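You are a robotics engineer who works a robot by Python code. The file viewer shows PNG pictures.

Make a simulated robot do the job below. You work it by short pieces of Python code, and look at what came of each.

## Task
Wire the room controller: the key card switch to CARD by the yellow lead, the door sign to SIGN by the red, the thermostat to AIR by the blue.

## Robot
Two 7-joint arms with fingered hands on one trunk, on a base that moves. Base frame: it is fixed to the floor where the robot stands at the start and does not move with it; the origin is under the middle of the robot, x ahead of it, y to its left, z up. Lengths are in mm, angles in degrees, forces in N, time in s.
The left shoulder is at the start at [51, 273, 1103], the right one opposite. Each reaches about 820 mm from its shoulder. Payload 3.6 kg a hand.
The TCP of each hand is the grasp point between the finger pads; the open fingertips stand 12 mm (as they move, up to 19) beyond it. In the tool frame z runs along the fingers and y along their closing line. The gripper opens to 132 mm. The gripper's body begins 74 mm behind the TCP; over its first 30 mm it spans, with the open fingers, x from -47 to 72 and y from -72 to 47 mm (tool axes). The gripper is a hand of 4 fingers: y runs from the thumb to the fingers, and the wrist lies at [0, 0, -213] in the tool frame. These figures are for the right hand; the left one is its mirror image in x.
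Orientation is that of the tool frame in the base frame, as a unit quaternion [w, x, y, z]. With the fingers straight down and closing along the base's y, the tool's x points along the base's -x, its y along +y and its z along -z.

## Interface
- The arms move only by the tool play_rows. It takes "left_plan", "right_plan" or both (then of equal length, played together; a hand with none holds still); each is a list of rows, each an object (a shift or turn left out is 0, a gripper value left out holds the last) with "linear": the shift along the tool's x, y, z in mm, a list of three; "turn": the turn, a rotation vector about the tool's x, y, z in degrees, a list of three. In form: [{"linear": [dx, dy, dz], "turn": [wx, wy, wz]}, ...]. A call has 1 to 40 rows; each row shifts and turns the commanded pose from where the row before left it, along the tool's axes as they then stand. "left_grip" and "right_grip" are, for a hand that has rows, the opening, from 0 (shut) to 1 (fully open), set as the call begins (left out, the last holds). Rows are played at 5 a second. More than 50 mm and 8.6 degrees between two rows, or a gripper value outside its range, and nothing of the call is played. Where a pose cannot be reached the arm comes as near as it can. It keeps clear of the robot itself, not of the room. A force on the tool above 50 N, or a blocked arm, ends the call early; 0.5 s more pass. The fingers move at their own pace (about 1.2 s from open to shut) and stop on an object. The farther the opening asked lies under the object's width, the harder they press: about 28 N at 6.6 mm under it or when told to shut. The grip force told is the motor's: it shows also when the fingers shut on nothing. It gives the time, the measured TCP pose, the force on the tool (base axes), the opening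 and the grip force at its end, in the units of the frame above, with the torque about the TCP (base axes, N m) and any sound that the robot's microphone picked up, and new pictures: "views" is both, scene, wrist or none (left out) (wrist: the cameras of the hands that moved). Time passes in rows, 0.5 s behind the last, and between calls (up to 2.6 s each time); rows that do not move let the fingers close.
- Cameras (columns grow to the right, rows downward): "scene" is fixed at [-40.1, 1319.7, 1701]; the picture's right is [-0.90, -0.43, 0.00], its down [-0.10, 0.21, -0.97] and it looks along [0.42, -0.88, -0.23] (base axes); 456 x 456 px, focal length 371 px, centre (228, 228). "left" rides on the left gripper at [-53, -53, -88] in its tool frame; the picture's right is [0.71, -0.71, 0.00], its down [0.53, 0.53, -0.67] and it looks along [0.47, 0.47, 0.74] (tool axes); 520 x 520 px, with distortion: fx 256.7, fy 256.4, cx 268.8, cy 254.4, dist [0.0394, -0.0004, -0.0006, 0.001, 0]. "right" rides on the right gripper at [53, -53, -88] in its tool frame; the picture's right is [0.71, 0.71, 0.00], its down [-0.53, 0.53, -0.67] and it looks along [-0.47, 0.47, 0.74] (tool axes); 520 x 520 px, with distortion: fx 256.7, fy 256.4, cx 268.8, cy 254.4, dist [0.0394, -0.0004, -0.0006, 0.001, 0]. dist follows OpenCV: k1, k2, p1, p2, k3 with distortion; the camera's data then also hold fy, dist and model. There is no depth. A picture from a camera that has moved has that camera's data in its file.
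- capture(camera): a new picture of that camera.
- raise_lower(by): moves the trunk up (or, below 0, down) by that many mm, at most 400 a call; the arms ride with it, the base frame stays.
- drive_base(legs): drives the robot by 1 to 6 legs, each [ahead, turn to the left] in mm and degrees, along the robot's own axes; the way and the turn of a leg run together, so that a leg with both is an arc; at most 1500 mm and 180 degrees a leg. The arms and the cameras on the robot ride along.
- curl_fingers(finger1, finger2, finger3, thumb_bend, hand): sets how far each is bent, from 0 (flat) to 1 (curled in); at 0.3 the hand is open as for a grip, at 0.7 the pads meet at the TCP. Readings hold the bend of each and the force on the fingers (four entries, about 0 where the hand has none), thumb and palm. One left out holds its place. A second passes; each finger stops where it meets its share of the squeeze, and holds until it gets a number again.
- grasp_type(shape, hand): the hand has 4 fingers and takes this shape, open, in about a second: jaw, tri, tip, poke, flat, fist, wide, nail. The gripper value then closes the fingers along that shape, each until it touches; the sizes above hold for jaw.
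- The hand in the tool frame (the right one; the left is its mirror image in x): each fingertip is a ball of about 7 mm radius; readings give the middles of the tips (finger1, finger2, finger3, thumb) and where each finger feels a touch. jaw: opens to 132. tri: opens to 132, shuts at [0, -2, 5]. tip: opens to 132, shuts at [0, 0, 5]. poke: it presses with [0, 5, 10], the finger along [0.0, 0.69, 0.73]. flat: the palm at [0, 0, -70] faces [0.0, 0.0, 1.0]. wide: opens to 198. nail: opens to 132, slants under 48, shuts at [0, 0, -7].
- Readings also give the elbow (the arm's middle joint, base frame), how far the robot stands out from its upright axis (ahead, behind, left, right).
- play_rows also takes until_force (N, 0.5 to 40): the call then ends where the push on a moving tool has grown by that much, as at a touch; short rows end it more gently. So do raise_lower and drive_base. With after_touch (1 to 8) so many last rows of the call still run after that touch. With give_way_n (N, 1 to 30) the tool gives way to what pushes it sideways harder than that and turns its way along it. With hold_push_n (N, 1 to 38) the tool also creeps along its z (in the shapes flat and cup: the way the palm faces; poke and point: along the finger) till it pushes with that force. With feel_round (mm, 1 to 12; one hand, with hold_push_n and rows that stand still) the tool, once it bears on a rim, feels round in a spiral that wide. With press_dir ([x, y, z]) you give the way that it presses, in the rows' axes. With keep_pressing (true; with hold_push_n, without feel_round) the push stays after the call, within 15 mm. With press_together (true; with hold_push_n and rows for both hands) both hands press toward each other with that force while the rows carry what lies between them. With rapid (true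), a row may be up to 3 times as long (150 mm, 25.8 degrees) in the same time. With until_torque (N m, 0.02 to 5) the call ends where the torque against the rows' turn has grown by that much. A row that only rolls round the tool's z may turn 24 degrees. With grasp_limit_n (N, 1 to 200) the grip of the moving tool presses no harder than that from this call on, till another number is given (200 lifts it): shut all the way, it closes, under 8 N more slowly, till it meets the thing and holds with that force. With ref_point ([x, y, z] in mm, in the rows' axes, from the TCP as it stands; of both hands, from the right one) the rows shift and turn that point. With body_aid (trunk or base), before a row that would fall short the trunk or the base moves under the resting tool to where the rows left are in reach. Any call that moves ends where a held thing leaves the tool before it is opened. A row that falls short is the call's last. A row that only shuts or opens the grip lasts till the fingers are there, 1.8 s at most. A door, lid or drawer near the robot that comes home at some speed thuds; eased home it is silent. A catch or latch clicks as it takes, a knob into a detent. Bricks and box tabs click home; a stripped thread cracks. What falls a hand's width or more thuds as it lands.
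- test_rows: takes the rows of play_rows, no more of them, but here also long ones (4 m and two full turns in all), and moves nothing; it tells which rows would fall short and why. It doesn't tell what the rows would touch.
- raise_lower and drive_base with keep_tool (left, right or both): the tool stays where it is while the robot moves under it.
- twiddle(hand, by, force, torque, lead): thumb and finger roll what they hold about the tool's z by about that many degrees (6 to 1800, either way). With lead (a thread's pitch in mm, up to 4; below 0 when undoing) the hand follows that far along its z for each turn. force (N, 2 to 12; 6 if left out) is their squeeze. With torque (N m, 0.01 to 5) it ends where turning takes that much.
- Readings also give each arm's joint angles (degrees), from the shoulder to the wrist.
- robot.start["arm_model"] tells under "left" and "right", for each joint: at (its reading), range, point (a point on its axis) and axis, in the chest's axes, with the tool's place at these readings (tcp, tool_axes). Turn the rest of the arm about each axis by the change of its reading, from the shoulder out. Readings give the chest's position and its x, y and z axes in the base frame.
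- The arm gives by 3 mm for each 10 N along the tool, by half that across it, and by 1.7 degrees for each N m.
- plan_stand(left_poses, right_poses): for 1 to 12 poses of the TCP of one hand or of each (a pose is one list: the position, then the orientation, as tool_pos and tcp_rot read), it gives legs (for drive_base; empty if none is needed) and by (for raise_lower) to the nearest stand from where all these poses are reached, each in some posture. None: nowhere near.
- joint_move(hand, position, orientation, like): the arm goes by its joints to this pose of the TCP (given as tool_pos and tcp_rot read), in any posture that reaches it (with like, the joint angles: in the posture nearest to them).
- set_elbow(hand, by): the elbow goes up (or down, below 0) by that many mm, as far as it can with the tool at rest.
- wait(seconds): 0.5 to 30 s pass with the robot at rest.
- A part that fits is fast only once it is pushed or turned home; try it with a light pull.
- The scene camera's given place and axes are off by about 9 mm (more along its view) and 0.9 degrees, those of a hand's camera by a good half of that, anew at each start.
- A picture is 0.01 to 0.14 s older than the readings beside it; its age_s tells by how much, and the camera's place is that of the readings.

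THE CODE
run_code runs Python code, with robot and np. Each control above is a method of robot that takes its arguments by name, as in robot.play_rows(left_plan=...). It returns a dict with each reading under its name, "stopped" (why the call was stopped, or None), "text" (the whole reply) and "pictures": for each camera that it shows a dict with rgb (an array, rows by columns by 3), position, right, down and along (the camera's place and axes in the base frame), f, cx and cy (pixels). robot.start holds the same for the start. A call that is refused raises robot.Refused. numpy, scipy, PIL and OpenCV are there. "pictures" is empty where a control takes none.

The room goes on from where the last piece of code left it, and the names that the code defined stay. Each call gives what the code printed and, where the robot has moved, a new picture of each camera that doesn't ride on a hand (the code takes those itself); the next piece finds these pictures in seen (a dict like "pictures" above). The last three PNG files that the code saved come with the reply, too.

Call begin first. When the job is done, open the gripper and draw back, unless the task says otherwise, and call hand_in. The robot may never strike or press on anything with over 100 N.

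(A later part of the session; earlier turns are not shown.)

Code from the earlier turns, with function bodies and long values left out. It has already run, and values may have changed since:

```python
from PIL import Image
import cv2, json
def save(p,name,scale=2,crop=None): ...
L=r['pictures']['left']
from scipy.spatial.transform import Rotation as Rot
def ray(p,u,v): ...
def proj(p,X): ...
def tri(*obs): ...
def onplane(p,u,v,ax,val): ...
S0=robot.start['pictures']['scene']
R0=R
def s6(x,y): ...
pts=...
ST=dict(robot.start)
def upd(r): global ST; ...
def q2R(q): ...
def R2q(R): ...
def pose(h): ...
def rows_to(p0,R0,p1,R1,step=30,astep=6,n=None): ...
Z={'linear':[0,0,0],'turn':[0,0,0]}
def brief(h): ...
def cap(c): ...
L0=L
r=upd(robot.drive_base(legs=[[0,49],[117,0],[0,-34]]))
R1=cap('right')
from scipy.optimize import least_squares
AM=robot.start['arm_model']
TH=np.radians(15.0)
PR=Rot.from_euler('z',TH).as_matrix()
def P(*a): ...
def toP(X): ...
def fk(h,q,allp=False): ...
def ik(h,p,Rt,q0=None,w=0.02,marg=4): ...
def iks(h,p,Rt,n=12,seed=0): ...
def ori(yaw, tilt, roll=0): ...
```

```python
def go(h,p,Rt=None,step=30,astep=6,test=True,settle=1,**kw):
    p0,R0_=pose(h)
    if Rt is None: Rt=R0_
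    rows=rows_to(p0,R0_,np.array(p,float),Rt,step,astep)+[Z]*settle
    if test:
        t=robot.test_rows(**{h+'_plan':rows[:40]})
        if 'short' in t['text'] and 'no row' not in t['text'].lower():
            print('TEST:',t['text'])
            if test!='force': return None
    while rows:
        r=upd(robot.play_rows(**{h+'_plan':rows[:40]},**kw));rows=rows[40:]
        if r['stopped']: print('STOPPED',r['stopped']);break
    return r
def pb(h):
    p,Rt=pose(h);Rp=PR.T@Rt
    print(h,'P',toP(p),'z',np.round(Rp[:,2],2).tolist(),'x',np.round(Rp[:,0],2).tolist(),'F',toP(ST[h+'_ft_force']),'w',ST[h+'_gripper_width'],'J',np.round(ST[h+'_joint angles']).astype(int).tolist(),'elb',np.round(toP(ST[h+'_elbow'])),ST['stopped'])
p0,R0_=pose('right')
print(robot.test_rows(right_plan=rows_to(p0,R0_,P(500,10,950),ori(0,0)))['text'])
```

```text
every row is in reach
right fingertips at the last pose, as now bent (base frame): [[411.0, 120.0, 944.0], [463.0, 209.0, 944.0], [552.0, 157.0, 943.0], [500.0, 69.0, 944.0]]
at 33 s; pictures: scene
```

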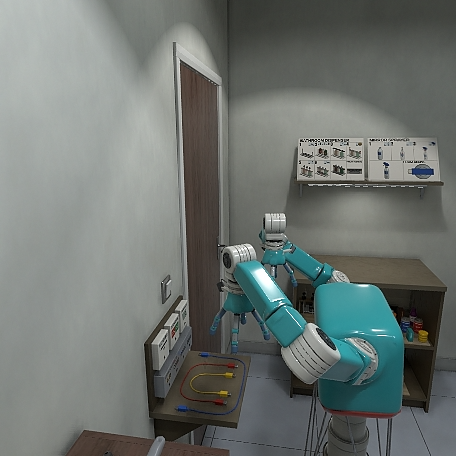

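```python
def go(h,p,Rt=None,step=30,astep=6,test=True,settle=1,**kw):
    p0,R0_=pose(h)
    if Rt is None: Rt=R0_
    rows=rows_to(p0,R0_,np.array(p,float),Rt,step,astep)+[Z]*settle
    if test:
        t=robot.test_rows(**{h+'_plan':rows[:40]})
        if not t['text'].startswith('every row is in reach'):
            print('TEST:',t['text'])
            if test!='force': raise RuntimeError('not in reach')
    while rows:
        r=upd(robot.play_rows(**{h+'_plan':rows[:40]},**kw));rows=rows[40:]
        if r['stopped']: print('STOPPED',r['stopped']);break
    return r
PIC={}
def shot(h,name):
    r=robot.capture(camera=h);p=dict(r['pictures'][h]);p['h']=h
    if h!='scene': p['tp'],p['tR']=pose(h)
    PIC[name]=p;return p
upd(robot.raise_lower(by=120));pb('right');pb('left')
go('right',P(500,10,950),ori(0,0));pb('right')
save(shot('right','a1'),'a.png',2)
go('right',P(505,0,865),ori(0,0));pb('right')
save(shot('right','a2'),'b.png',2)
```

```text
right P [ 385.8   58.7 1321.7] z [-0.0, -0.0, -1.0] x [-1.0, -0.01, 0.0] F [ 0.5 -0.1  0.6] w 131.7 J [122, 28, -50, 84, 123, -115, 8] elb [ 395. -197. 1398.] None
left P [ 450.7  392.6 1306. ] z [0.0, 0.0, -1.0] x [-1.0, -0.0, 0.0] F [-0.1  0.2 -1. ] w 131.8 J [121, 83, -77, 98, -54, 115, -41] elb [ 266.  569. 1382.] None
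right P [500.8  10.  952.3] z [-0.0, -0.0, -1.0] x [-1.0, -0.01, 0.0] F [ 0.2  0.5 -0.2] w 131.7 J [88, 33, -83, 101, 90, -79, -5] elb [ 450. -270. 1220.] None
right P [503.5   0.5 864.8] z [0.01, 0.0, -1.0] x [-1.0, 0.01, -0.01] F [ 0.8 -0.4  0.4] w 131.7 J [81, 30, -89, 97, 81, -72, -5] elb [ 449. -269. 1170.] None
at 39 s; pictures: scene, a.png, b.png
```

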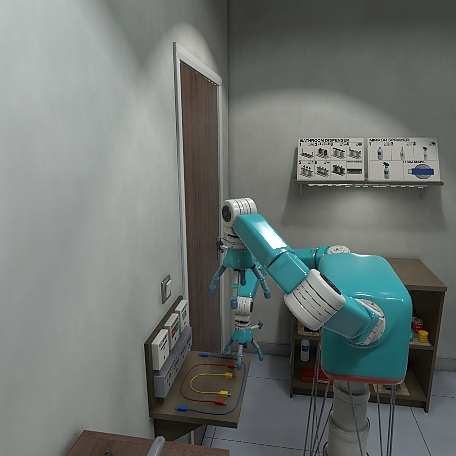

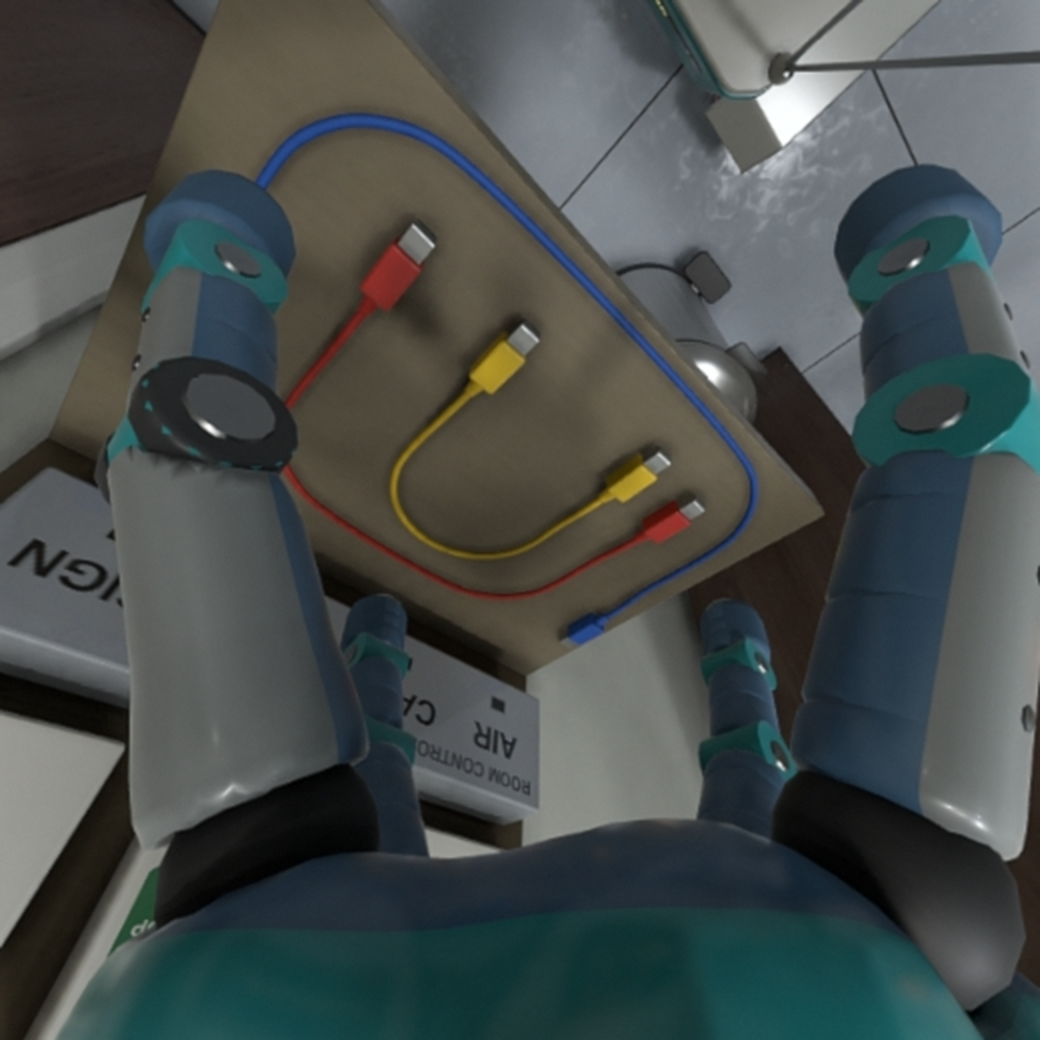

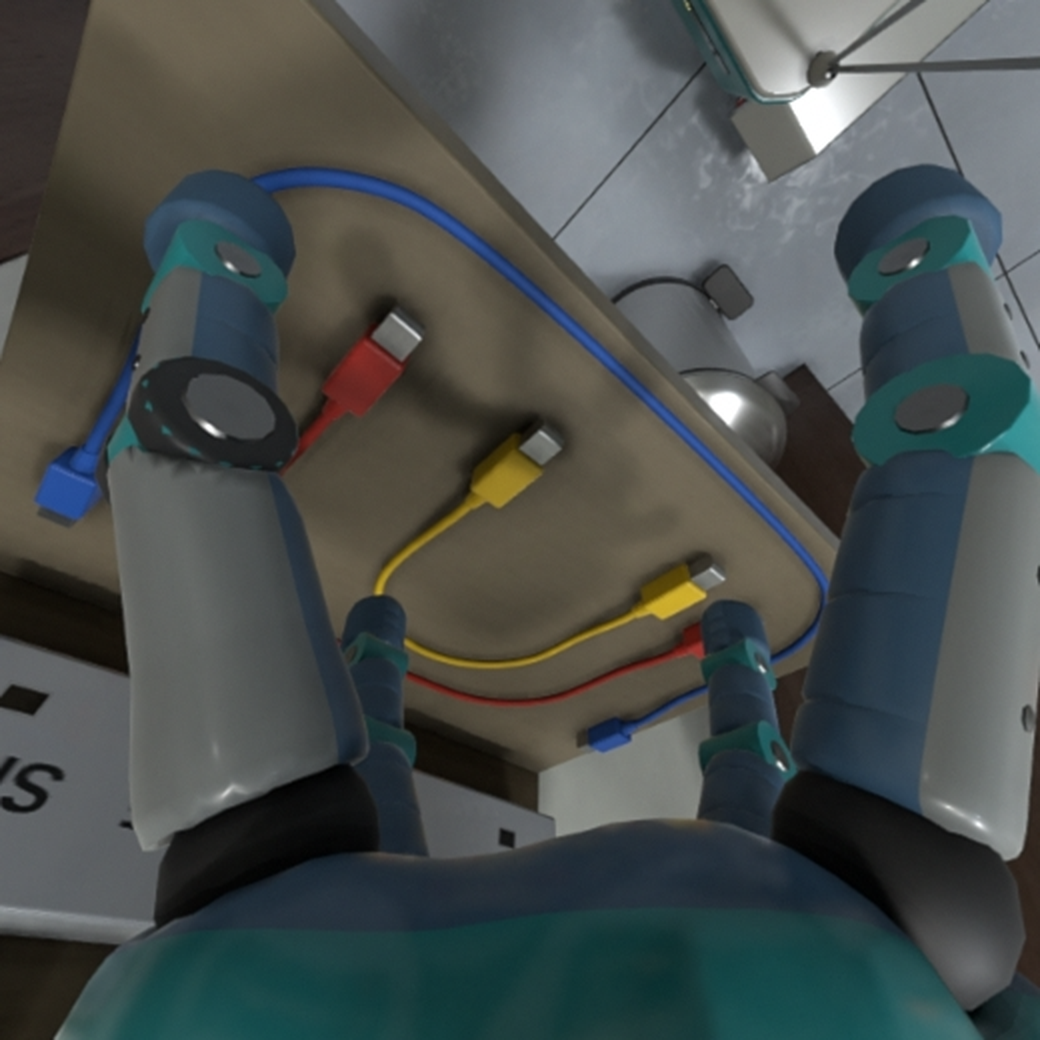

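```python
CAM={'right':dict(p=np.array([53,-53,-88.]),a=np.array([-.47,.47,.74])),'left':dict(p=np.array([-53,-53,-88.]),a=np.array([.47,.47,.74]))}
ZS=798.
BOX=[((465,-125,ZS-20),(770,258,ZS)),((717,-105,835),(770,245,915)),((732,-110,935),(770,245,1045)),((752,-125,780),(775,258,1060)),((768,-2000,0),(900,2000,2500)),((755,-5,1100),(775,85,1195))]
def dist_env(Xp):
    Xp=np.atleast_2d(Xp);d=[]
    for lo,hi in BOX:
        q=np.maximum(np.array(lo)-Xp,Xp-np.array(hi));d.append(np.linalg.norm(np.maximum(q,0),axis=1)+np.minimum(q.max(1),0))
    return np.min(d,0)
def spheres(h,tips=None):
    s=[((0,0,-110),50),((0,0,-160),45),((0,0,-213),65),(tuple(CAM[h]['p']+np.array([0,0,-6])),24)]
    for t in (tips if tips is not None else ST[h+'_fingertips']): s.append((tuple(t),8))
    for b in [(32,0),(0,32),(-32,0),(0,-32)]: s.append(((b[0],b[1],-85),16))
    return np.array([a for a,b in s],float),np.array([b for a,b in s],float)
def clear(h,p,Rt):
    c,r=spheres(h);return dist_env(toP(c@Rt.T+p))-r
def path_clear(h,p,Rt):
    p0,R0_=pose(h);rv=Rot.from_matrix(R0_.T@Rt).as_rotvec()
    return min(clear(h,p0+(p-p0)*s,R0_@Rot.from_rotvec(rv*s).as_matrix()).min() for s in np.linspace(0,1,21))
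def campose(h,tgt,d,Rt):
    a=Rt@CAM[h]['a'];a/=np.linalg.norm(a)
    return tgt-a*d-Rt@CAM[h]['p']
def sgo(h,p,Rt=None,minc=15,**kw):
    if Rt is None: Rt=pose(h)[1]
    c=path_clear(h,np.array(p,float),Rt)
    if c<minc: raise RuntimeError('clearance %.1f'%c)
    return go(h,p,Rt,**kw)
go('right',P(500,0,930),ori(0,0))
for nm,tgt,d,Rt in [('a3',P(720,70,900),280,ori(-15,35)),('a4',P(720,-30,910),230,ori(-30,40)),('a5',P(720,150,910),230,ori(-10,40))]:
    p=campose('right',tgt,d,Rt);print(toP(p),path_clear('right',p,Rt))
    sgo('right',p,Rt,settle=2);pb('right');save(shot('right',nm),nm+'.png',2)
```

```text
[570.1  28.1 953.1] 93.00186936103944
right P [572.3  27.6 954.8] z [0.55, -0.15, -0.82] x [-0.79, 0.21, -0.57] F [ 0.4  0.2 -0.3] w 131.7 J [94, 23, -94, 102, 59, -84, 29] elb [ 454. -211. 1234.] None
[609.  -30.2 937.9] 63.32027783136925
right P [608.3 -30.7 937.7] z [0.56, -0.32, -0.76] x [-0.66, 0.39, -0.64] F [ 0.4 -0.2  0. ] w 131.7 J [91, 24, -97, 96, 56, -89, 37] elb [ 454. -224. 1219.] None
[615.7 111.9 937.9] 49.586238199089166
right P [616.4 113.9 936.8] z [0.63, -0.11, -0.77] x [-0.75, 0.13, -0.64] F [-0.4  0.3  0.4] w 131.7 J [95, 7, -95, 78, 55, -78, 20] elb [ 441. -127. 1207.] None
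at 45 s; pictures: scene, a3.png, a4.png, a5.png
```

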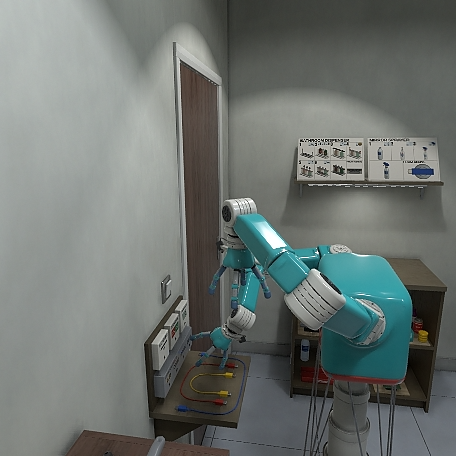

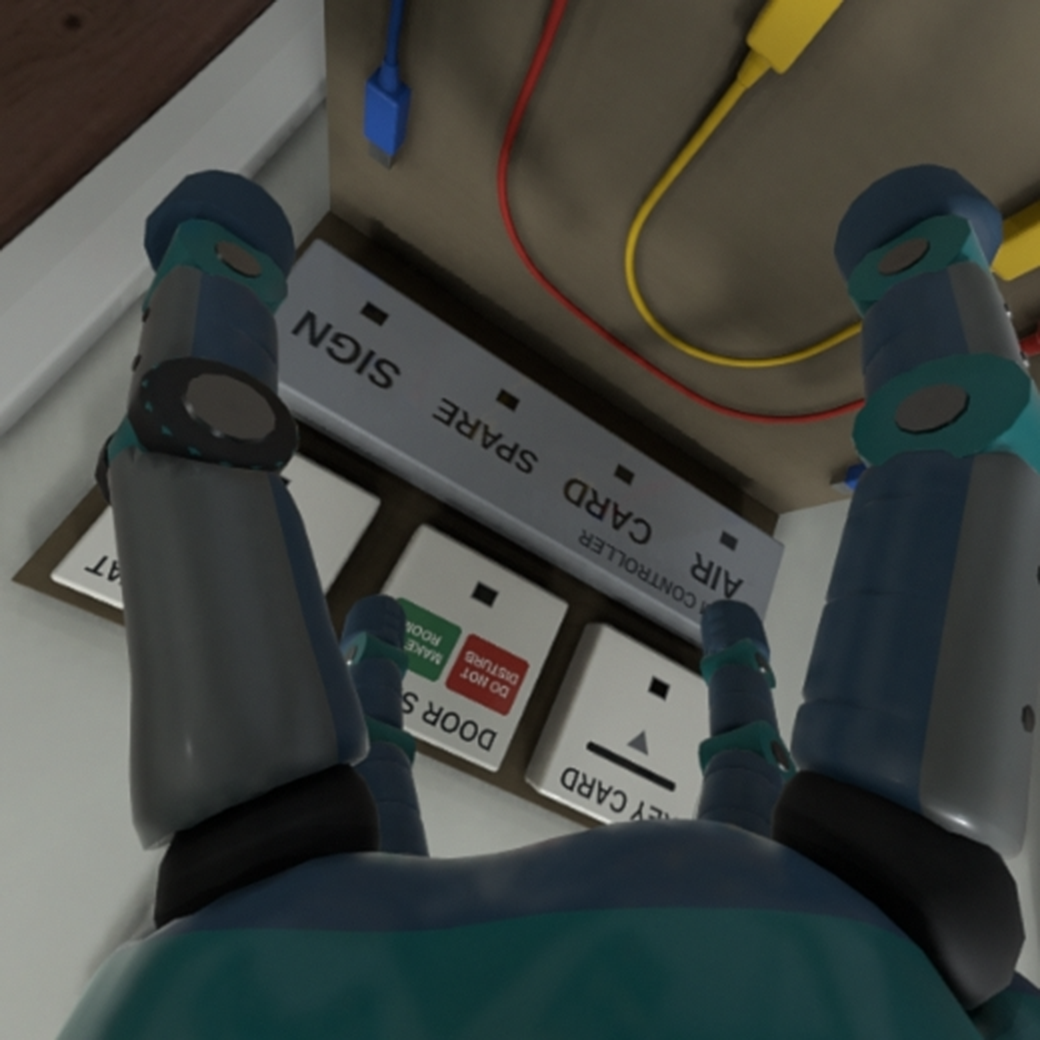

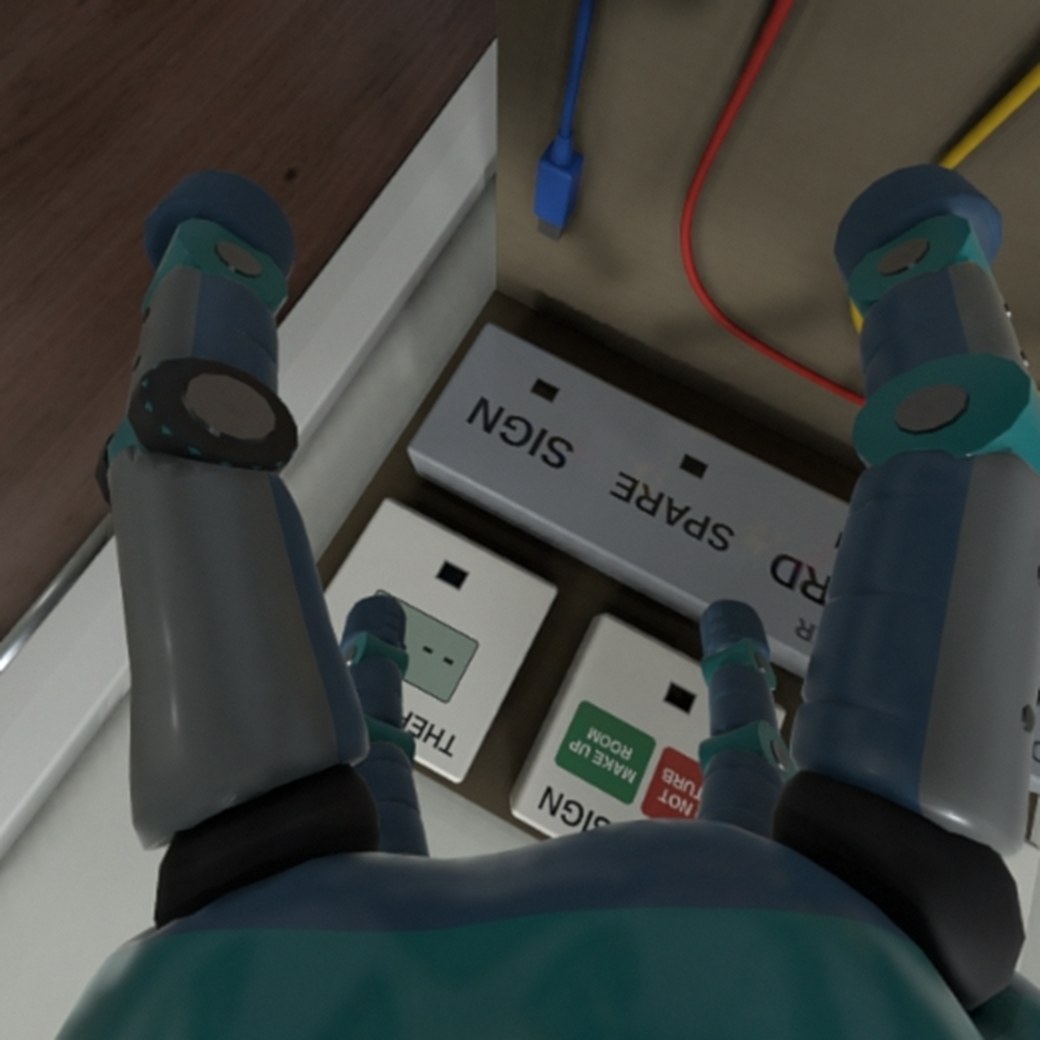

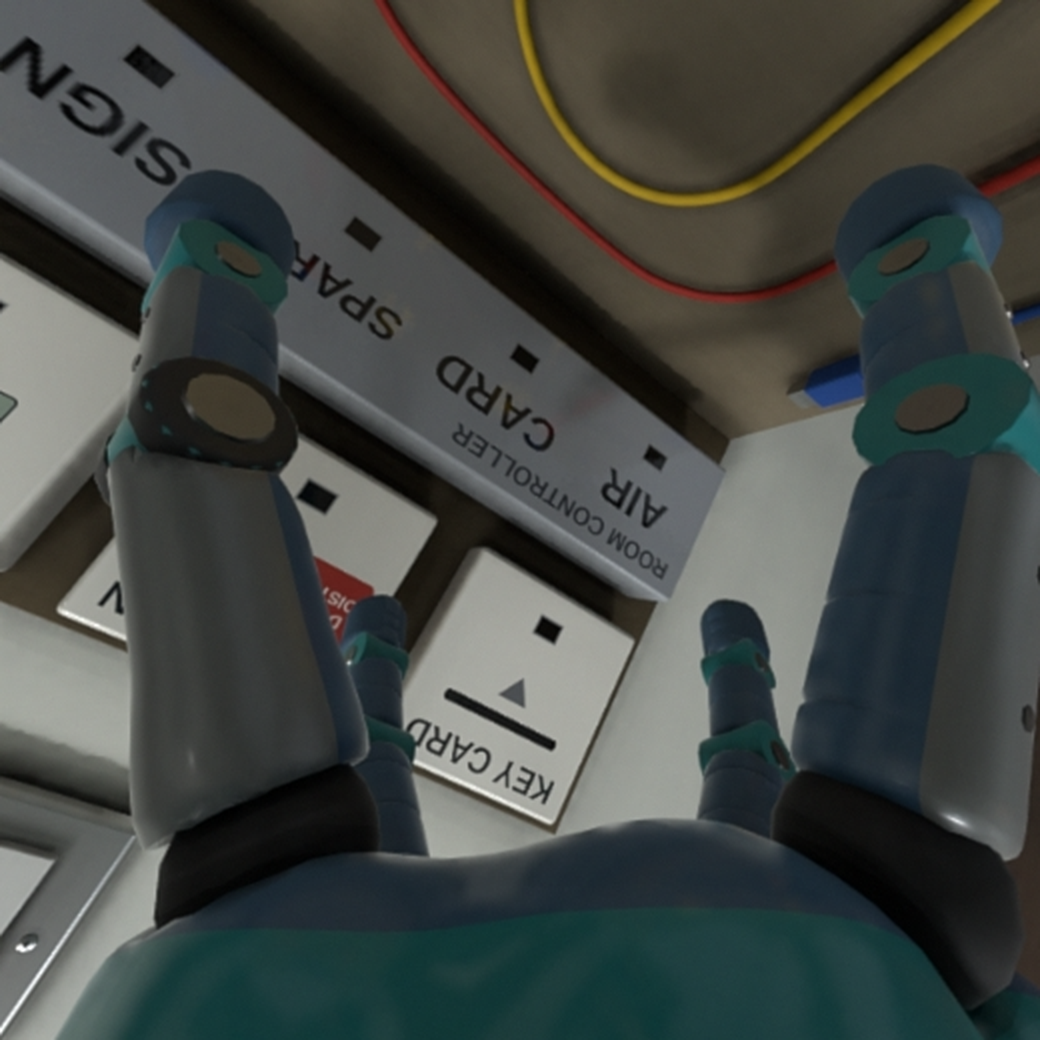

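```python
def view(h,nm,tgt,d,Rt):
    p=campose(h,tgt,d,Rt)
    sgo(h,p,Rt,settle=3,minc=25);pb(h);shot(h,nm)
def sheet(names,fn,cols=2,sc=1):
    ims=[cv2.resize(PIC[n]['rgb'],(int(520*sc),int(520*sc)),interpolation=cv2.INTER_CUBIC) for n in names]
    while len(ims)%cols: ims.append(np.zeros_like(ims[0]))
    Image.fromarray(np.vstack([np.hstack(ims[i:i+cols]) for i in range(0,len(ims),cols)])).save(fn)
for nm,tgt,d,Rt in [('a6',P(720,70,910),260,ori(0,35,-45)),('a7',P(720,70,910),240,ori(20,45,-90)),('a8',P(720,50,900),220,ori(10,65,-135)),('a9',P(720,70,900),250,ori(0,55,0)),('a10',P(720,70,900),250,ori(-25,60,60)),('a11',P(720,90,900),230,ori(-10,75,110))]:
    try: view('right',nm,tgt,d,Rt)
    except RuntimeError as e: print(nm,e)
sheet([n for n in ['a6','a7','a8','a9','a10','a11'] if n in PIC],'a.png',3)
```

```text
a6 clearance 19.1
a7 clearance -25.0
a8 clearance 6.2
right P [603.    4.8 903.3] z [0.82, 0.01, -0.57] x [-0.57, 0.01, -0.82] F [ 0.4 -1.1 -0.3] w 131.7 J [91, 24, -111, 106, 25, -79, 38] elb [ 453. -224. 1202.] None
a10 clearance 9.6
a11 clearance 15.6
at 46 s; pictures: scene, a.png
```

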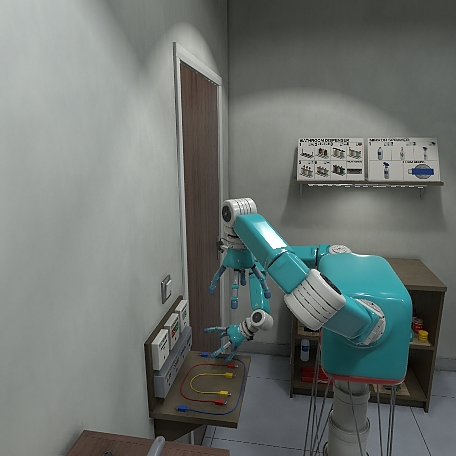

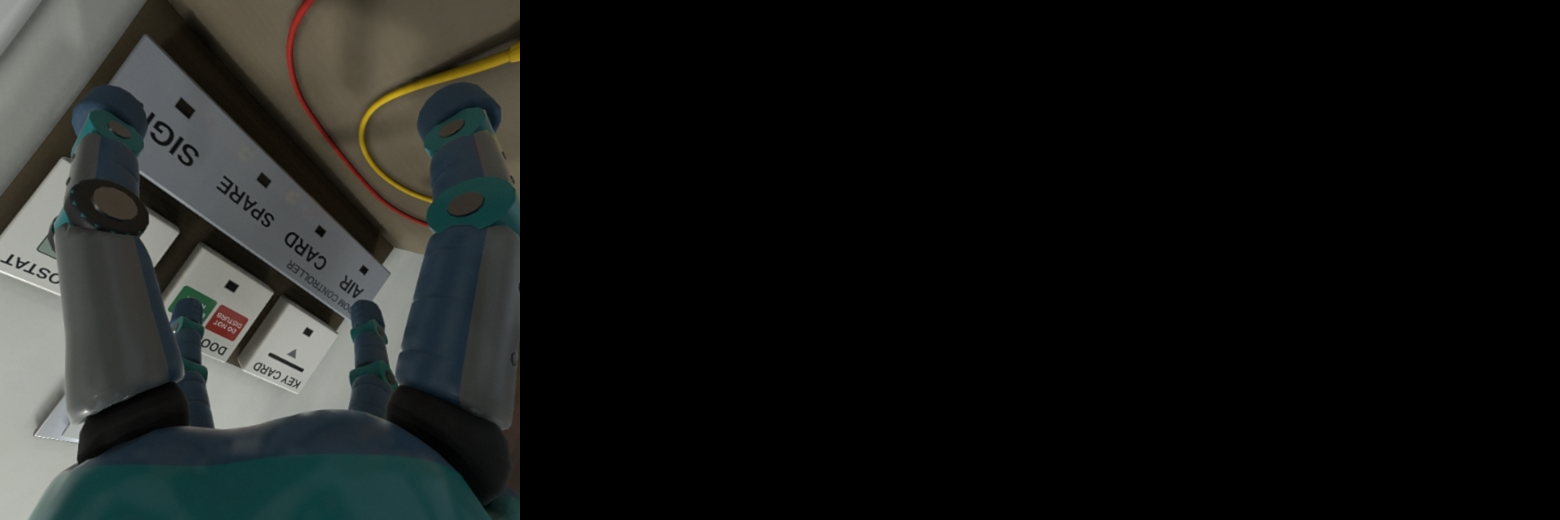

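```python
for nm,tgt,d,Rt in [('a6',P(720,70,920),270,ori(10,65,-45)),('a7',P(720,70,920),280,ori(25,75,-90)),('a8',P(720,50,920),270,ori(15,75,-135)),('a10',P(720,70,920),280,ori(-25,50,20)),('a11',P(720,90,920),280,ori(-30,50,70)),('a12',P(720,90,920),280,ori(-20,70,120))]:
    try: view('right',nm,tgt,d,Rt)
    except RuntimeError as e: print(nm,e,toP(campose('right',tgt,d,Rt)))
sheet([n for n in ['a6','a7','a8','a10','a11','a12'] if n in PIC],'a.png',3)
```

```text
right P [636.7 -52.7 969.1] z [0.89, 0.16, -0.43] x [-0.17, -0.75, -0.64] F [-0.4  0.9 -0.2] w 131.7 J [106, 34, -128, 116, 10, -69, 5] elb [ 437. -258. 1294.] None
a7 clearance 21.6 [ 666.8  -42.3 1027.7]
right P [ 639.9   30.2 1050.6] z [0.93, 0.25, -0.25] x [0.36, -0.63, 0.69] F [-0.7  0.2  0.2] w 131.7 J [119, 22, -130, 114, 14, -72, -77] elb [ 424. -175. 1350.] None
right P [557.6  93.7 918.8] z [0.69, -0.33, -0.64] x [-0.4, 0.57, -0.72] F [-0.  -0.1  0.5] w 131.7 J [65, -2, -72, 82, 12, -114, 36] elb [ 398. -124. 1056.] None
TEST: right hand would fall short: row 3, 4, 5, 6, 7, 8, 9 (row 3: the arm would meet the robot's body; short by 14.0 mm and 6.0 degrees; no clear posture reaches the last pose from here; it does with the tool turned by [20.0, 5.0, 22.0] degrees about the base axes; with body_aid the robot looks for a place from which the rows are in reach)
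right fingertips at the last pose, as now bent (base frame): [[538.0, 428.0, 897.0], [585.0, 371.0, 969.0], [535.0, 287.0, 935.0], [488.0, 345.0, 864.0]]
a11 not in reach [607.3 209.8 919.5]
TEST: right hand would fall short: row 6, 7, 8, 9, 10, 11, 12, 13, 14, 15, 16, 17 (row 6: the arm would meet the robot's body; short by 4.0 mm and 3.0 degrees; no clear posture reaches the last pose from here; with body_aid the robot looks for a place from which the rows are in reach)
right fingertips at the last pose, as now bent (base frame): [[582.0, 453.0, 966.0], [582.0, 353.0, 992.0], [547.0, 329.0, 898.0], [546.0, 428.0, 873.0]]
a12 not in reach [641.5 233.9 933.9]
at 59 s; pictures: scene, a.png
```

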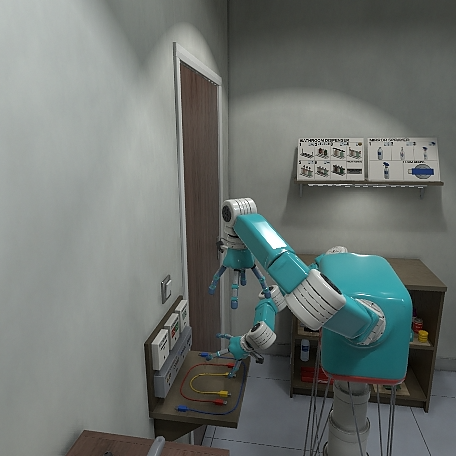

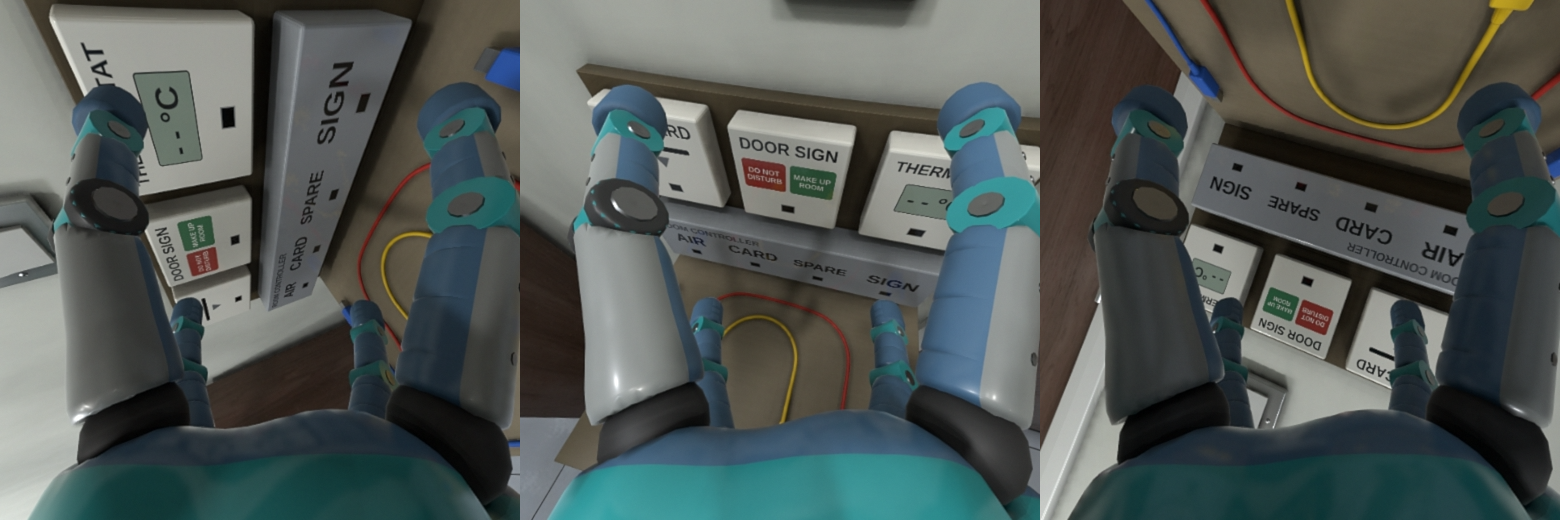

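```python
sgo('right',P(480,-220,1020),ori(0,20));pb('right')
sgo('left',P(520,250,1100),ori(-10,45,30));pb('left')
for nm,tgt,d,Rt in [('b1',P(720,70,920),290,ori(-20,75,30)),('b2',P(720,100,920),270,ori(-15,75,-20)),('b3',P(720,70,920),300,ori(-25,75,90))]:
    try: view('left',nm,tgt,d,Rt)
    except RuntimeError as e: print(nm,e,toP(campose('left',tgt,d,Rt)))
sheet([n for n in ['b1','b2','b3'] if n in PIC],'a.png',3)
```

```text
right P [ 480.4 -223.  1021.7] z [0.34, -0.0, -0.94] x [-0.94, 0.0, -0.34] F [-0.1  0.1  0. ] w 131.7 J [75, 83, -68, 139, 77, -78, -14] elb [ 295. -486. 1254.] None
left P [ 519.9  249.4 1100.7] z [0.69, -0.12, -0.71] x [-0.52, 0.6, -0.61] F [-0.5 -0.1  0. ] w 131.8 J [97, 72, -83, 144, -124, 73, -28] elb [ 337.  560. 1313.] None
TEST: left hand would fall short: row 10 (row 10: the arm would meet the robot's body; short by 11.0 mm and 1.0 degrees; another posture of the arm reaches the last pose; with body_aid the robot looks for a place from which the rows are in reach)
left fingertips at the last pose, as now bent (base frame): [[569.0, 112.0, 1044.0], [571.0, 212.0, 1019.0], [543.0, 188.0, 922.0], [541.0, 88.0, 948.0]]
b1 not in reach [572.3   1.6 982.8]
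TEST: left hand would fall short: row 8 (row 8: joint 5 at its end (1 is at the shoulder); short by 11.0 mm and 3.0 degrees; another posture of the arm reaches the last pose; with body_aid the robot looks for a place from which the rows are in reach)
left fingertips at the last pose, as now bent (base frame): [[607.0, 263.0, 1108.0], [583.0, 307.0, 1018.0], [571.0, 214.0, 976.0], [595.0, 170.0, 1066.0]]
b2 not in reach [ 627.1   78.8 1041.5]
b3 clearance -8.1 [543.3  54.5 869.3]
Traceback (most recent call last):
  File "code13", line 7, in <module>
    sheet([n for n in ['b1','b2','b3'] if n in PIC],'a.png',3)
    ~~~~~^^^^^^^^^^^^^^^^^^^^^^^^^^^^^^^^^^^^^^^^^^^^^^^^^^^^^
  File "code11", line 8, in sheet
    Image.fromarray(np.vstack([np.hstack(ims[i:i+cols]) for i in range(0,len(ims),cols)])).save(fn)
                    ~~~~~~~~~^^^^^^^^^^^^^^^^^^^^^^^^^^^^^^^^^^^^^^^^^^^^^^^^^^^^^^^^^^^^
ValueError: need at least one array to concatenate
at 65 s; pictures: scene
```

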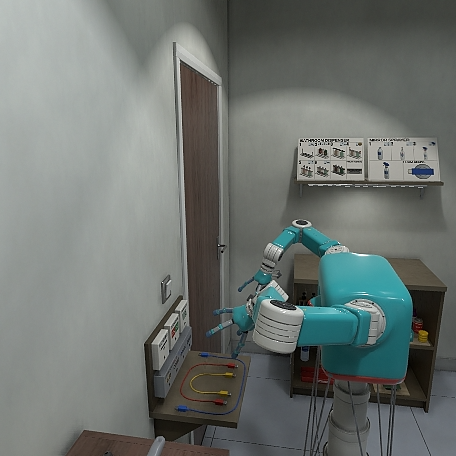

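```python
for p,Rt in [(P(480,300,1100),ori(0,20,180)),(P(572,100,955),ori(15,35,180)),(P(572,100,955),ori(0,45,0))]:
    for s in iks('left',p,Rt,14)[:7]: print('  ',s)
    print()
print(ST['chest position'],ST['trunk travel left (down, up)'])
```

```text
(10, [68, 66, -40, 134, 84, -103, -12], [349.0, 569.0, 1212.0])
   (4, [66, 63, -36, 134, -97, 107, 168], [353.0, 565.0, 1197.0])
   (4, [66, 63, -36, 134, -97, 106, 168], [353.0, 565.0, 1197.0])
   (4, [-45, 143, 61, 127, -78, 59, 162], [259.0, 529.0, 1398.0])

   (6, [64, 17, -62, 102, 30, -109, 4], [421.0, 351.0, 1076.0])
   (4, [72, 21, -70, 102, -141, 103, -168], [437.0, 357.0, 1118.0])
   (4, [34, -14, -28, 100, -25, -111, -46], [293.0, 233.0, 954.0])
   (4, [34, -14, -28, 100, -25, -111, -46], [293.0, 233.0, 954.0])
   (4, [32, -19, -25, 100, 150, 108, 128], [276.0, 214.0, 953.0])
   (4, [32, -19, -25, 100, -30, -108, -52], [276.0, 214.0, 953.0])
   (4, [32, -19, -25, 100, -30, -108, -52], [276.0, 214.0, 953.0])

   (13, [73, 27, -79, 112, -151, 94, 9], [437.0, 388.0, 1131.0])
   (12, [85, 28, -91, 112, 37, -86, -160], [448.0, 375.0, 1191.0])
   (11, [42, 10, -48, 111, -1, -104, 150], [348.0, 347.0, 974.0])
   (4, [77, 28, -82, 112, 32, -92, -168], [441.0, 385.0, 1149.0])
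   (4, [61, 23, -67, 112, -160, 100, -4], [413.0, 387.0, 1068.0])
   (4, [61, 23, -67, 112, -160, 100, -4], [413.0, 387.0, 1068.0])
   (4, [55, 20, -61, 111, 14, -102, 168], [396.0, 380.0, 1036.0])

[81.0, 83.6, 1194.4] [-470.0, 206.0]
at 65 s; pictures: none, as the robot has not moved
```

```python
sgo('left',P(480,330,1230),ori(0,25,60));pb('left')
r=upd(robot.joint_move(hand='left',position=P(490,300,1200).tolist(),orientation=R2q(ori(0,20,180)),like=[100,70,-75,130,85,-95,-10]));pb('left')
for nm,tgt,d,Rt in [('b1',P(720,70,900),280,ori(15,35,180)),('b2',P(720,170,910),230,ori(30,40,180)),('b3',P(720,0,910),230,ori(10,40,180)),('b4',P(720,70,900),250,ori(0,55,180)),('b5',P(720,70,920),270,ori(-10,65,225)),('b6',P(720,90,920),270,ori(-15,75,315))]:
    try: view('left',nm,tgt,d,Rt)
    except RuntimeError as e: print(nm,e,toP(campose('left',tgt,d,Rt)))
sheet([n for n in ['b1','b2','b3','b4','b5','b6'] if n in PIC],'a.png',3)
```

```text
left P [ 479.4  329.5 1230.6] z [0.42, -0.0, -0.91] x [-0.45, 0.87, -0.21] F [-0.6  0.2  0.2] w 131.8 J [114, 86, -73, 126, -74, 88, -84] elb [ 262.  581. 1367.] None
left P [ 489.9  300.2 1199. ] z [0.34, -0.0, -0.94] x [0.94, 0.0, 0.34] F [-0.9  1.3  0.3] w 131.8 J [103, 77, -64, 124, 104, -93, -18] elb [ 313.  564. 1341.] None
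left P [571.2 113.1 954.3] z [0.55, 0.15, -0.82] x [0.79, 0.21, 0.57] F [-0.7 -0.6 -0.5] w 131.8 J [88, 27, -88, 105, 54, -89, 25] elb [ 454.  364. 1207.] None
left P [608.1 171.  938.1] z [0.56, 0.33, -0.76] x [0.66, 0.38, 0.65] F [-0.1  0.9 -0.6] w 131.8 J [86, 28, -91, 98, 51, -92, 33] elb [ 451.  371. 1199.] None
left P [615.6  35.4 937.3] z [0.63, 0.11, -0.77] x [0.76, 0.14, 0.64] F [ 0.1 -0.3 -0.9] w 131.8 J [90, 13, -90, 84, 49, -82, 18] elb [ 448.  286. 1189.] None
left P [604.  136.3 903.9] z [0.82, -0.0, -0.57] x [0.57, -0.01, 0.82] F [-0.6  0.2  0. ] w 131.8 J [85, 29, -105, 109, 21, -81, 31] elb [ 445.  380. 1179.] None
left P [636.3 192.4 966.3] z [0.89, -0.16, -0.42] x [0.17, -0.75, 0.64] F [ 0.4  0.1 -0.3] w 131.8 J [102, 38, -126, 118, 6, -69, 2] elb [ 437.  408. 1281.] None
left P [ 641.2  111.1 1050.9] z [0.93, -0.25, -0.26] x [-0.36, -0.63, -0.69] F [-0.5  0.1  0.6] w 131.8 J [117, 27, -129, 116, 10, -71, -79] elb [ 421.  329. 1347.] None
at 87 s; pictures: scene, a.png
```

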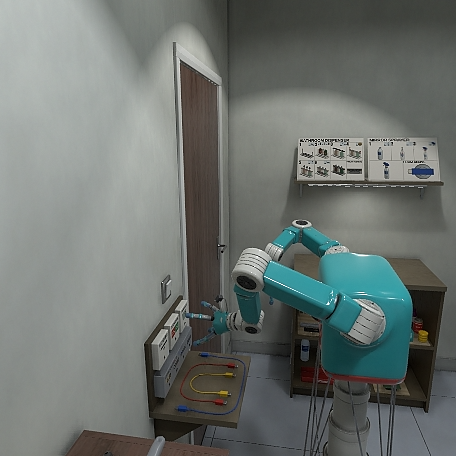

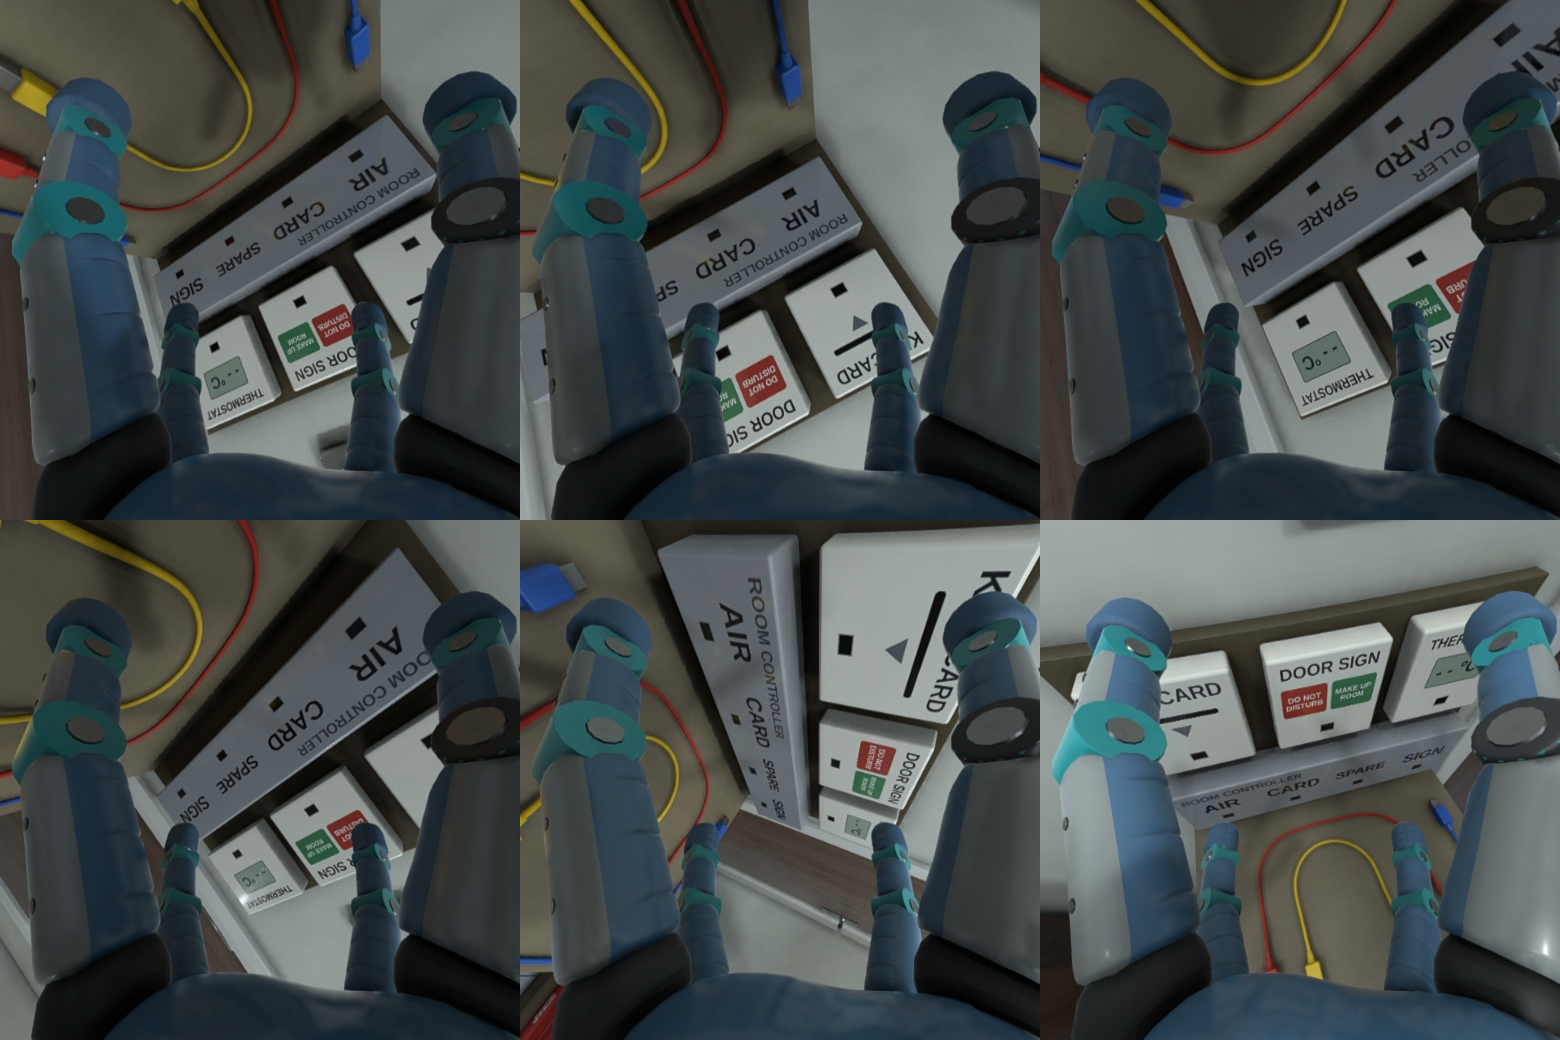

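```python
G={
'a3':dict(SIGN=(187,157),SPARE=(254,200),CARD=(312,237),AIR=(364,270),sign=(242,297),key=(329,343)),
'a4':dict(SIGN=(272,195),SPARE=(347,233),therm=(226,287),sign=(340,348)),
'a5':dict(SIGN=(74,33),SPARE=(181,117),CARD=(262,179),AIR=(327,228),sign=(158,248),key=(273,314)),
'a9':dict(SIGN=(185,108),SPARE=(264,180),CARD=(320,231),AIR=(363,270),sign=(231,286),key=(308,332)),
'a6':dict(SIGN=(363,103),SPARE=(334,195),CARD=(317,249),AIR=(305,285),therm=(228,117),sign=(235,240),key=(238,299)),
'a8':dict(key=(156,188),sign=(268,210),therm=(393,233),AIR=(177,252),CARD=(235,265),SPARE=(298,279),SIGN=(365,293)),
'a10':dict(SIGN=(197,167),SPARE=(261,186),CARD=(331,207),AIR=(410,230),therm=(178,248),sign=(266,275)),
'a2':dict(SIGN=(12,350),AIR=(253,419)),
'a1':dict(AIR=(249,352)),
'b1':dict(AIR=(356,155),CARD=(287,202),SPARE=(229,241),SIGN=(180,274),key=(410,243),sign=(299,302),therm=(214,347)),
'b2':dict(AIR=(269,193),CARD=(194,235),key=(319,289)),
'b3':dict(AIR=(466,35),CARD=(354,124),SPARE=(273,188),SIGN=(211,236),sign=(376,258),therm=(262,322)),
'b4':dict(AIR=(356,108),CARD=(276,184),SPARE=(221,236),SIGN=(181,273),sign=(311,290),therm=(237,334)),
'b5':dict(AIR=(187,112),CARD=(216,200),SPARE=(233,251),SIGN=(244,285),key=(325,125),sign=(315,243),therm=(311,299)),
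'b6':dict(key=(159,236),sign=(288,207),AIR=(189,297),CARD=(255,278),SPARE=(317,262),SIGN=(376,247)),
}
def blob(p,u,v,r=13):
    g=p['rgb'].astype(np.float32).mean(2);k=4
    x0=max(0,int(u)-r);y0=max(0,int(v)-r);w=g[y0:int(v)+r+1,x0:int(u)+r+1]
    W=cv2.resize(w,None,fx=k,fy=k,interpolation=cv2.INTER_CUBIC)
    cu,cv=int((u-x0+.5)*k),int((v-y0+.5)*k)
    dark=np.percentile(W[cv-6:cv+7,cu-6:cu+7],30);bg=np.percentile(w,65)
    m=(W<(dark+bg)/2).astype(np.uint8);n,lab,st,ce=cv2.connectedComponentsWithStats(m)
    i=1+np.argmin(np.linalg.norm(ce[1:]-[cu,cv],axis=1))
    return (ce[i][0]+.5)/k-.5+x0,(ce[i][1]+.5)/k-.5+y0,st[i][4]/k/k
OBS=[]
for n,d in G.items():
    for s,(u,v) in d.items():
        a,b,ar=blob(PIC[n],u,v)
        if np.hypot(a-u,b-v)>2.5: print('skip',n,s,a-u,b-v,ar)
        else: OBS.append((n,s,a,b))
def corr(p,c):
    # c: shift (3) and rotation (3, deg) in the camera's own axes
    q=dict(p);Rc=np.stack([p['right'],p['down'],p['along']],1)
    U,_,Vt=np.linalg.svd(Rc);Rc=U@Vt
    q['position']=p['position']+Rc@c[:3];Rn=Rc@Rot.from_rotvec(np.radians(c[3:6])).as_matrix()
    q['right'],q['down'],q['along']=Rn.T;return q
SN=['AIR','CARD','SPARE','SIGN','key','sign','therm']
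X0=np.array([[717,196,860],[717,111,860],[717,26,860],[717,-57,860],[732,192,960],[732,68,960],[732,-55,960.]])
VN=list(G)
def res(x,full=False):
    cr,cl=x[:6],x[6:12];X=x[12:33].reshape(7,3);dv=x[33:].reshape(-1,6)
    cams={n:corr(PIC[n],(cr if PIC[n]['h']=='right' else cl)+dv[i]) for i,n in enumerate(VN)}
    e=np.array([proj(cams[n],P(X[SN.index(s)]))[0]-(u,v) for n,s,u,v in OBS])
    if full: return e
    return np.r_[e.ravel()/0.25,(dv/[.4,.4,.4,.1,.1,.1]).ravel(),x[:12]/np.array([5,5,5,.6,.6,.6]*2)]
sol=least_squares(res,np.r_[np.zeros(12),X0.ravel(),np.zeros(6*len(VN))],loss='soft_l1')
np.set_printoptions(precision=2,suppress=True)
print(sol.x[:6],sol.x[6:12]);print(sol.x[12:33].reshape(7,3));print(sol.x[33:].reshape(-1,6));print(np.sqrt((res(sol.x,1)**2).mean()))
cov=np.linalg.inv(sol.jac.T@sol.jac);print(np.sqrt(np.diag(cov))[:33])
CC={'right':sol.x[:6],'left':sol.x[6:12]}
SOCK=dict(zip(SN,sol.x[12:33].reshape(7,3)))
```

```text
skip a8 therm 2.568982074263772 -0.8450704225352013 97.625
skip a10 sign 0.9110429447852653 5.99105316973413 122.25
[-2.46  0.05 -0.25 -0.05 -0.53 -0.23] [-1.88 -3.18  5.17 -0.57 -0.7   0.23]
[[734.59 195.78 846.57]
 [736.34 109.95 846.55]
 [738.01  24.03 846.52]
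 [739.77 -62.01 846.46]
 [748.78 192.22 951.46]
 [751.28  67.28 951.49]
 [753.59 -57.72 951.5 ]]
[[ 0.23  0.21 -0.6  -0.06  0.06  0.01]
 [-0.16  0.08  0.54 -0.02 -0.07  0.  ]
 [ 0.08 -0.34 -0.06  0.13 -0.    0.02]
 [ 0.22 -0.12 -0.25  0.02  0.05  0.02]
 [-0.5  -0.24  0.26  0.06 -0.07 -0.05]
 [-0.15  0.04  0.04 -0.01 -0.02 -0.  ]
 [-0.    0.15 -0.12 -0.05 -0.02  0.  ]
 [ 0.01  0.07  0.17  0.    0.01  0.  ]
 [ 0.11  0.07 -0.02 -0.03  0.05 -0.02]
 [ 0.24  0.51 -0.17 -0.25  0.06  0.02]
 [-0.16 -0.1  -0.06  0.03 -0.05  0.01]
 [-0.16 -0.21  0.3   0.04 -0.04 -0.05]
 [-0.15  0.27 -0.01 -0.04 -0.04  0.03]
 [-0.05 -0.04 -0.45 -0.    0.01 -0.02]
 [ 0.39 -0.28  0.47  0.07  0.06  0.01]]
0.06510839089261904
[0.51 0.63 0.67 0.09 0.09 0.1  0.5  0.7  0.69 0.12 0.1  0.11 0.65 0.48
 0.62 0.62 0.32 0.6  0.62 0.33 0.62 0.66 0.48 0.67 0.69 0.46 0.47 0.65
 0.3  0.46 0.7  0.5  0.52]
at 87 s; pictures: none, as the robot has not moved
```

```python
SB={k:P(v) for k,v in SOCK.items()}
TH=np.radians(16.15);PR=Rot.from_euler('z',TH).as_matrix()
SOCK={k:toP(v) for k,v in SB.items()};print(SOCK)
def C(n):
    p=PIC[n] if isinstance(n,str) else n
    return corr(p,CC[p['h']]) if p['h'] in CC else p
def T(*obs,s=1):
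    X,e=tri(*[(C(n),(u+.5)/s-.5,(v+.5)/s-.5) for n,u,v in obs]);return toP(X),e
def rect(n,o,ex,ey,w,h,k):
    # picture of the plane through o (panel frame) spanned by ex (right), ey (down); w x h mm, k px/mm
    p=C(n);xs=(np.arange(int(w*k))+.5)/k-w/2;ys=(np.arange(int(h*k))+.5)/k-h/2
    X=np.array(o,float)+xs[None,:,None]*np.array(ex,float)+ys[:,None,None]*np.array(ey,float)
    Xb=X.reshape(-1,3)@PR.T-p['position']
    c=np.stack([Xb@p['right'],Xb@p['down'],Xb@p['along']],1)
    x=c[:,0]/c[:,2];y=c[:,1]/c[:,2];r2=x*x+y*y;d=p.get('dist',np.zeros(5))
    f=1+d[0]*r2+d[1]*r2*r2
    u=p['f']*(x*f+2*d[2]*x*y+d[3]*(r2+2*x*x))+p['cx'];v=p.get('fy',p['f'])*(y*f+d[2]*(r2+2*y*y)+2*d[3]*x*y)+p['cy']
    u[c[:,2]<=0]=-99
    return cv2.remap(p['rgb'],u.reshape(X.shape[:2]).astype(np.float32),v.reshape(X.shape[:2]).astype(np.float32),cv2.INTER_CUBIC)
def zoom(n,u,v,r=40,k=10):
    im=PIC[n]['rgb'];M=np.array([[k,0,(r-u)*k],[0,k,(r-v)*k]],float)
    return cv2.warpAffine(im,M,(2*r*k,2*r*k),flags=cv2.INTER_CUBIC)
print('shelf corner L',T(('a1',822,514),('a2',836,539),s=2))
print('yelR top corners')
for a,b in [((502,340),(512,447)),((526,358),(543,470)),((492,392),(500,508)),((469,376),(471,487))]:
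    print(T(('a1',*a),('a2',*b),s=2))
Image.fromarray(np.hstack([zoom('a1',252,180),zoom('a2',258,234)])).save('a.png')
Image.fromarray(np.vstack([np.hstack([rect(n,SOCK[s],(0,-1,0),(0,0,-1),30,30,12) for n,s in l]) for l in [[('a6','therm'),('a6','SIGN'),('a9','SIGN'),('a4','sign')],[('b5','key'),('b5','AIR'),('b4','AIR'),('b3','CARD')]]])).save('b.png')
```

```text
{'AIR': array([738.37, 181.  , 846.57]), 'CARD': array([738.4 ,  95.15, 846.55]), 'SPARE': array([738.35,   9.22, 846.52]), 'SIGN': array([738.38, -76.84, 846.46]), 'key': array([752.49, 177.16, 951.46]), 'sign': array([752.48,  52.19, 951.49]), 'therm': array([752.28, -72.83, 951.5 ])}
shelf corner L (array([ 595.52, 1011.44,  109.04]), [10.9, 10.9])
yelR top corners
(array([540.66,   6.77, 788.91]), [0.1, 0.1])
(array([537.33,  20.27, 794.31]), [0.0, 0.0])
(array([562.82,  20.02, 796.14]), [0.3, 0.3])
(array([567.21,   7.34, 789.53]), [0.5, 0.5])
at 87 s; pictures: a.png, b.png
```

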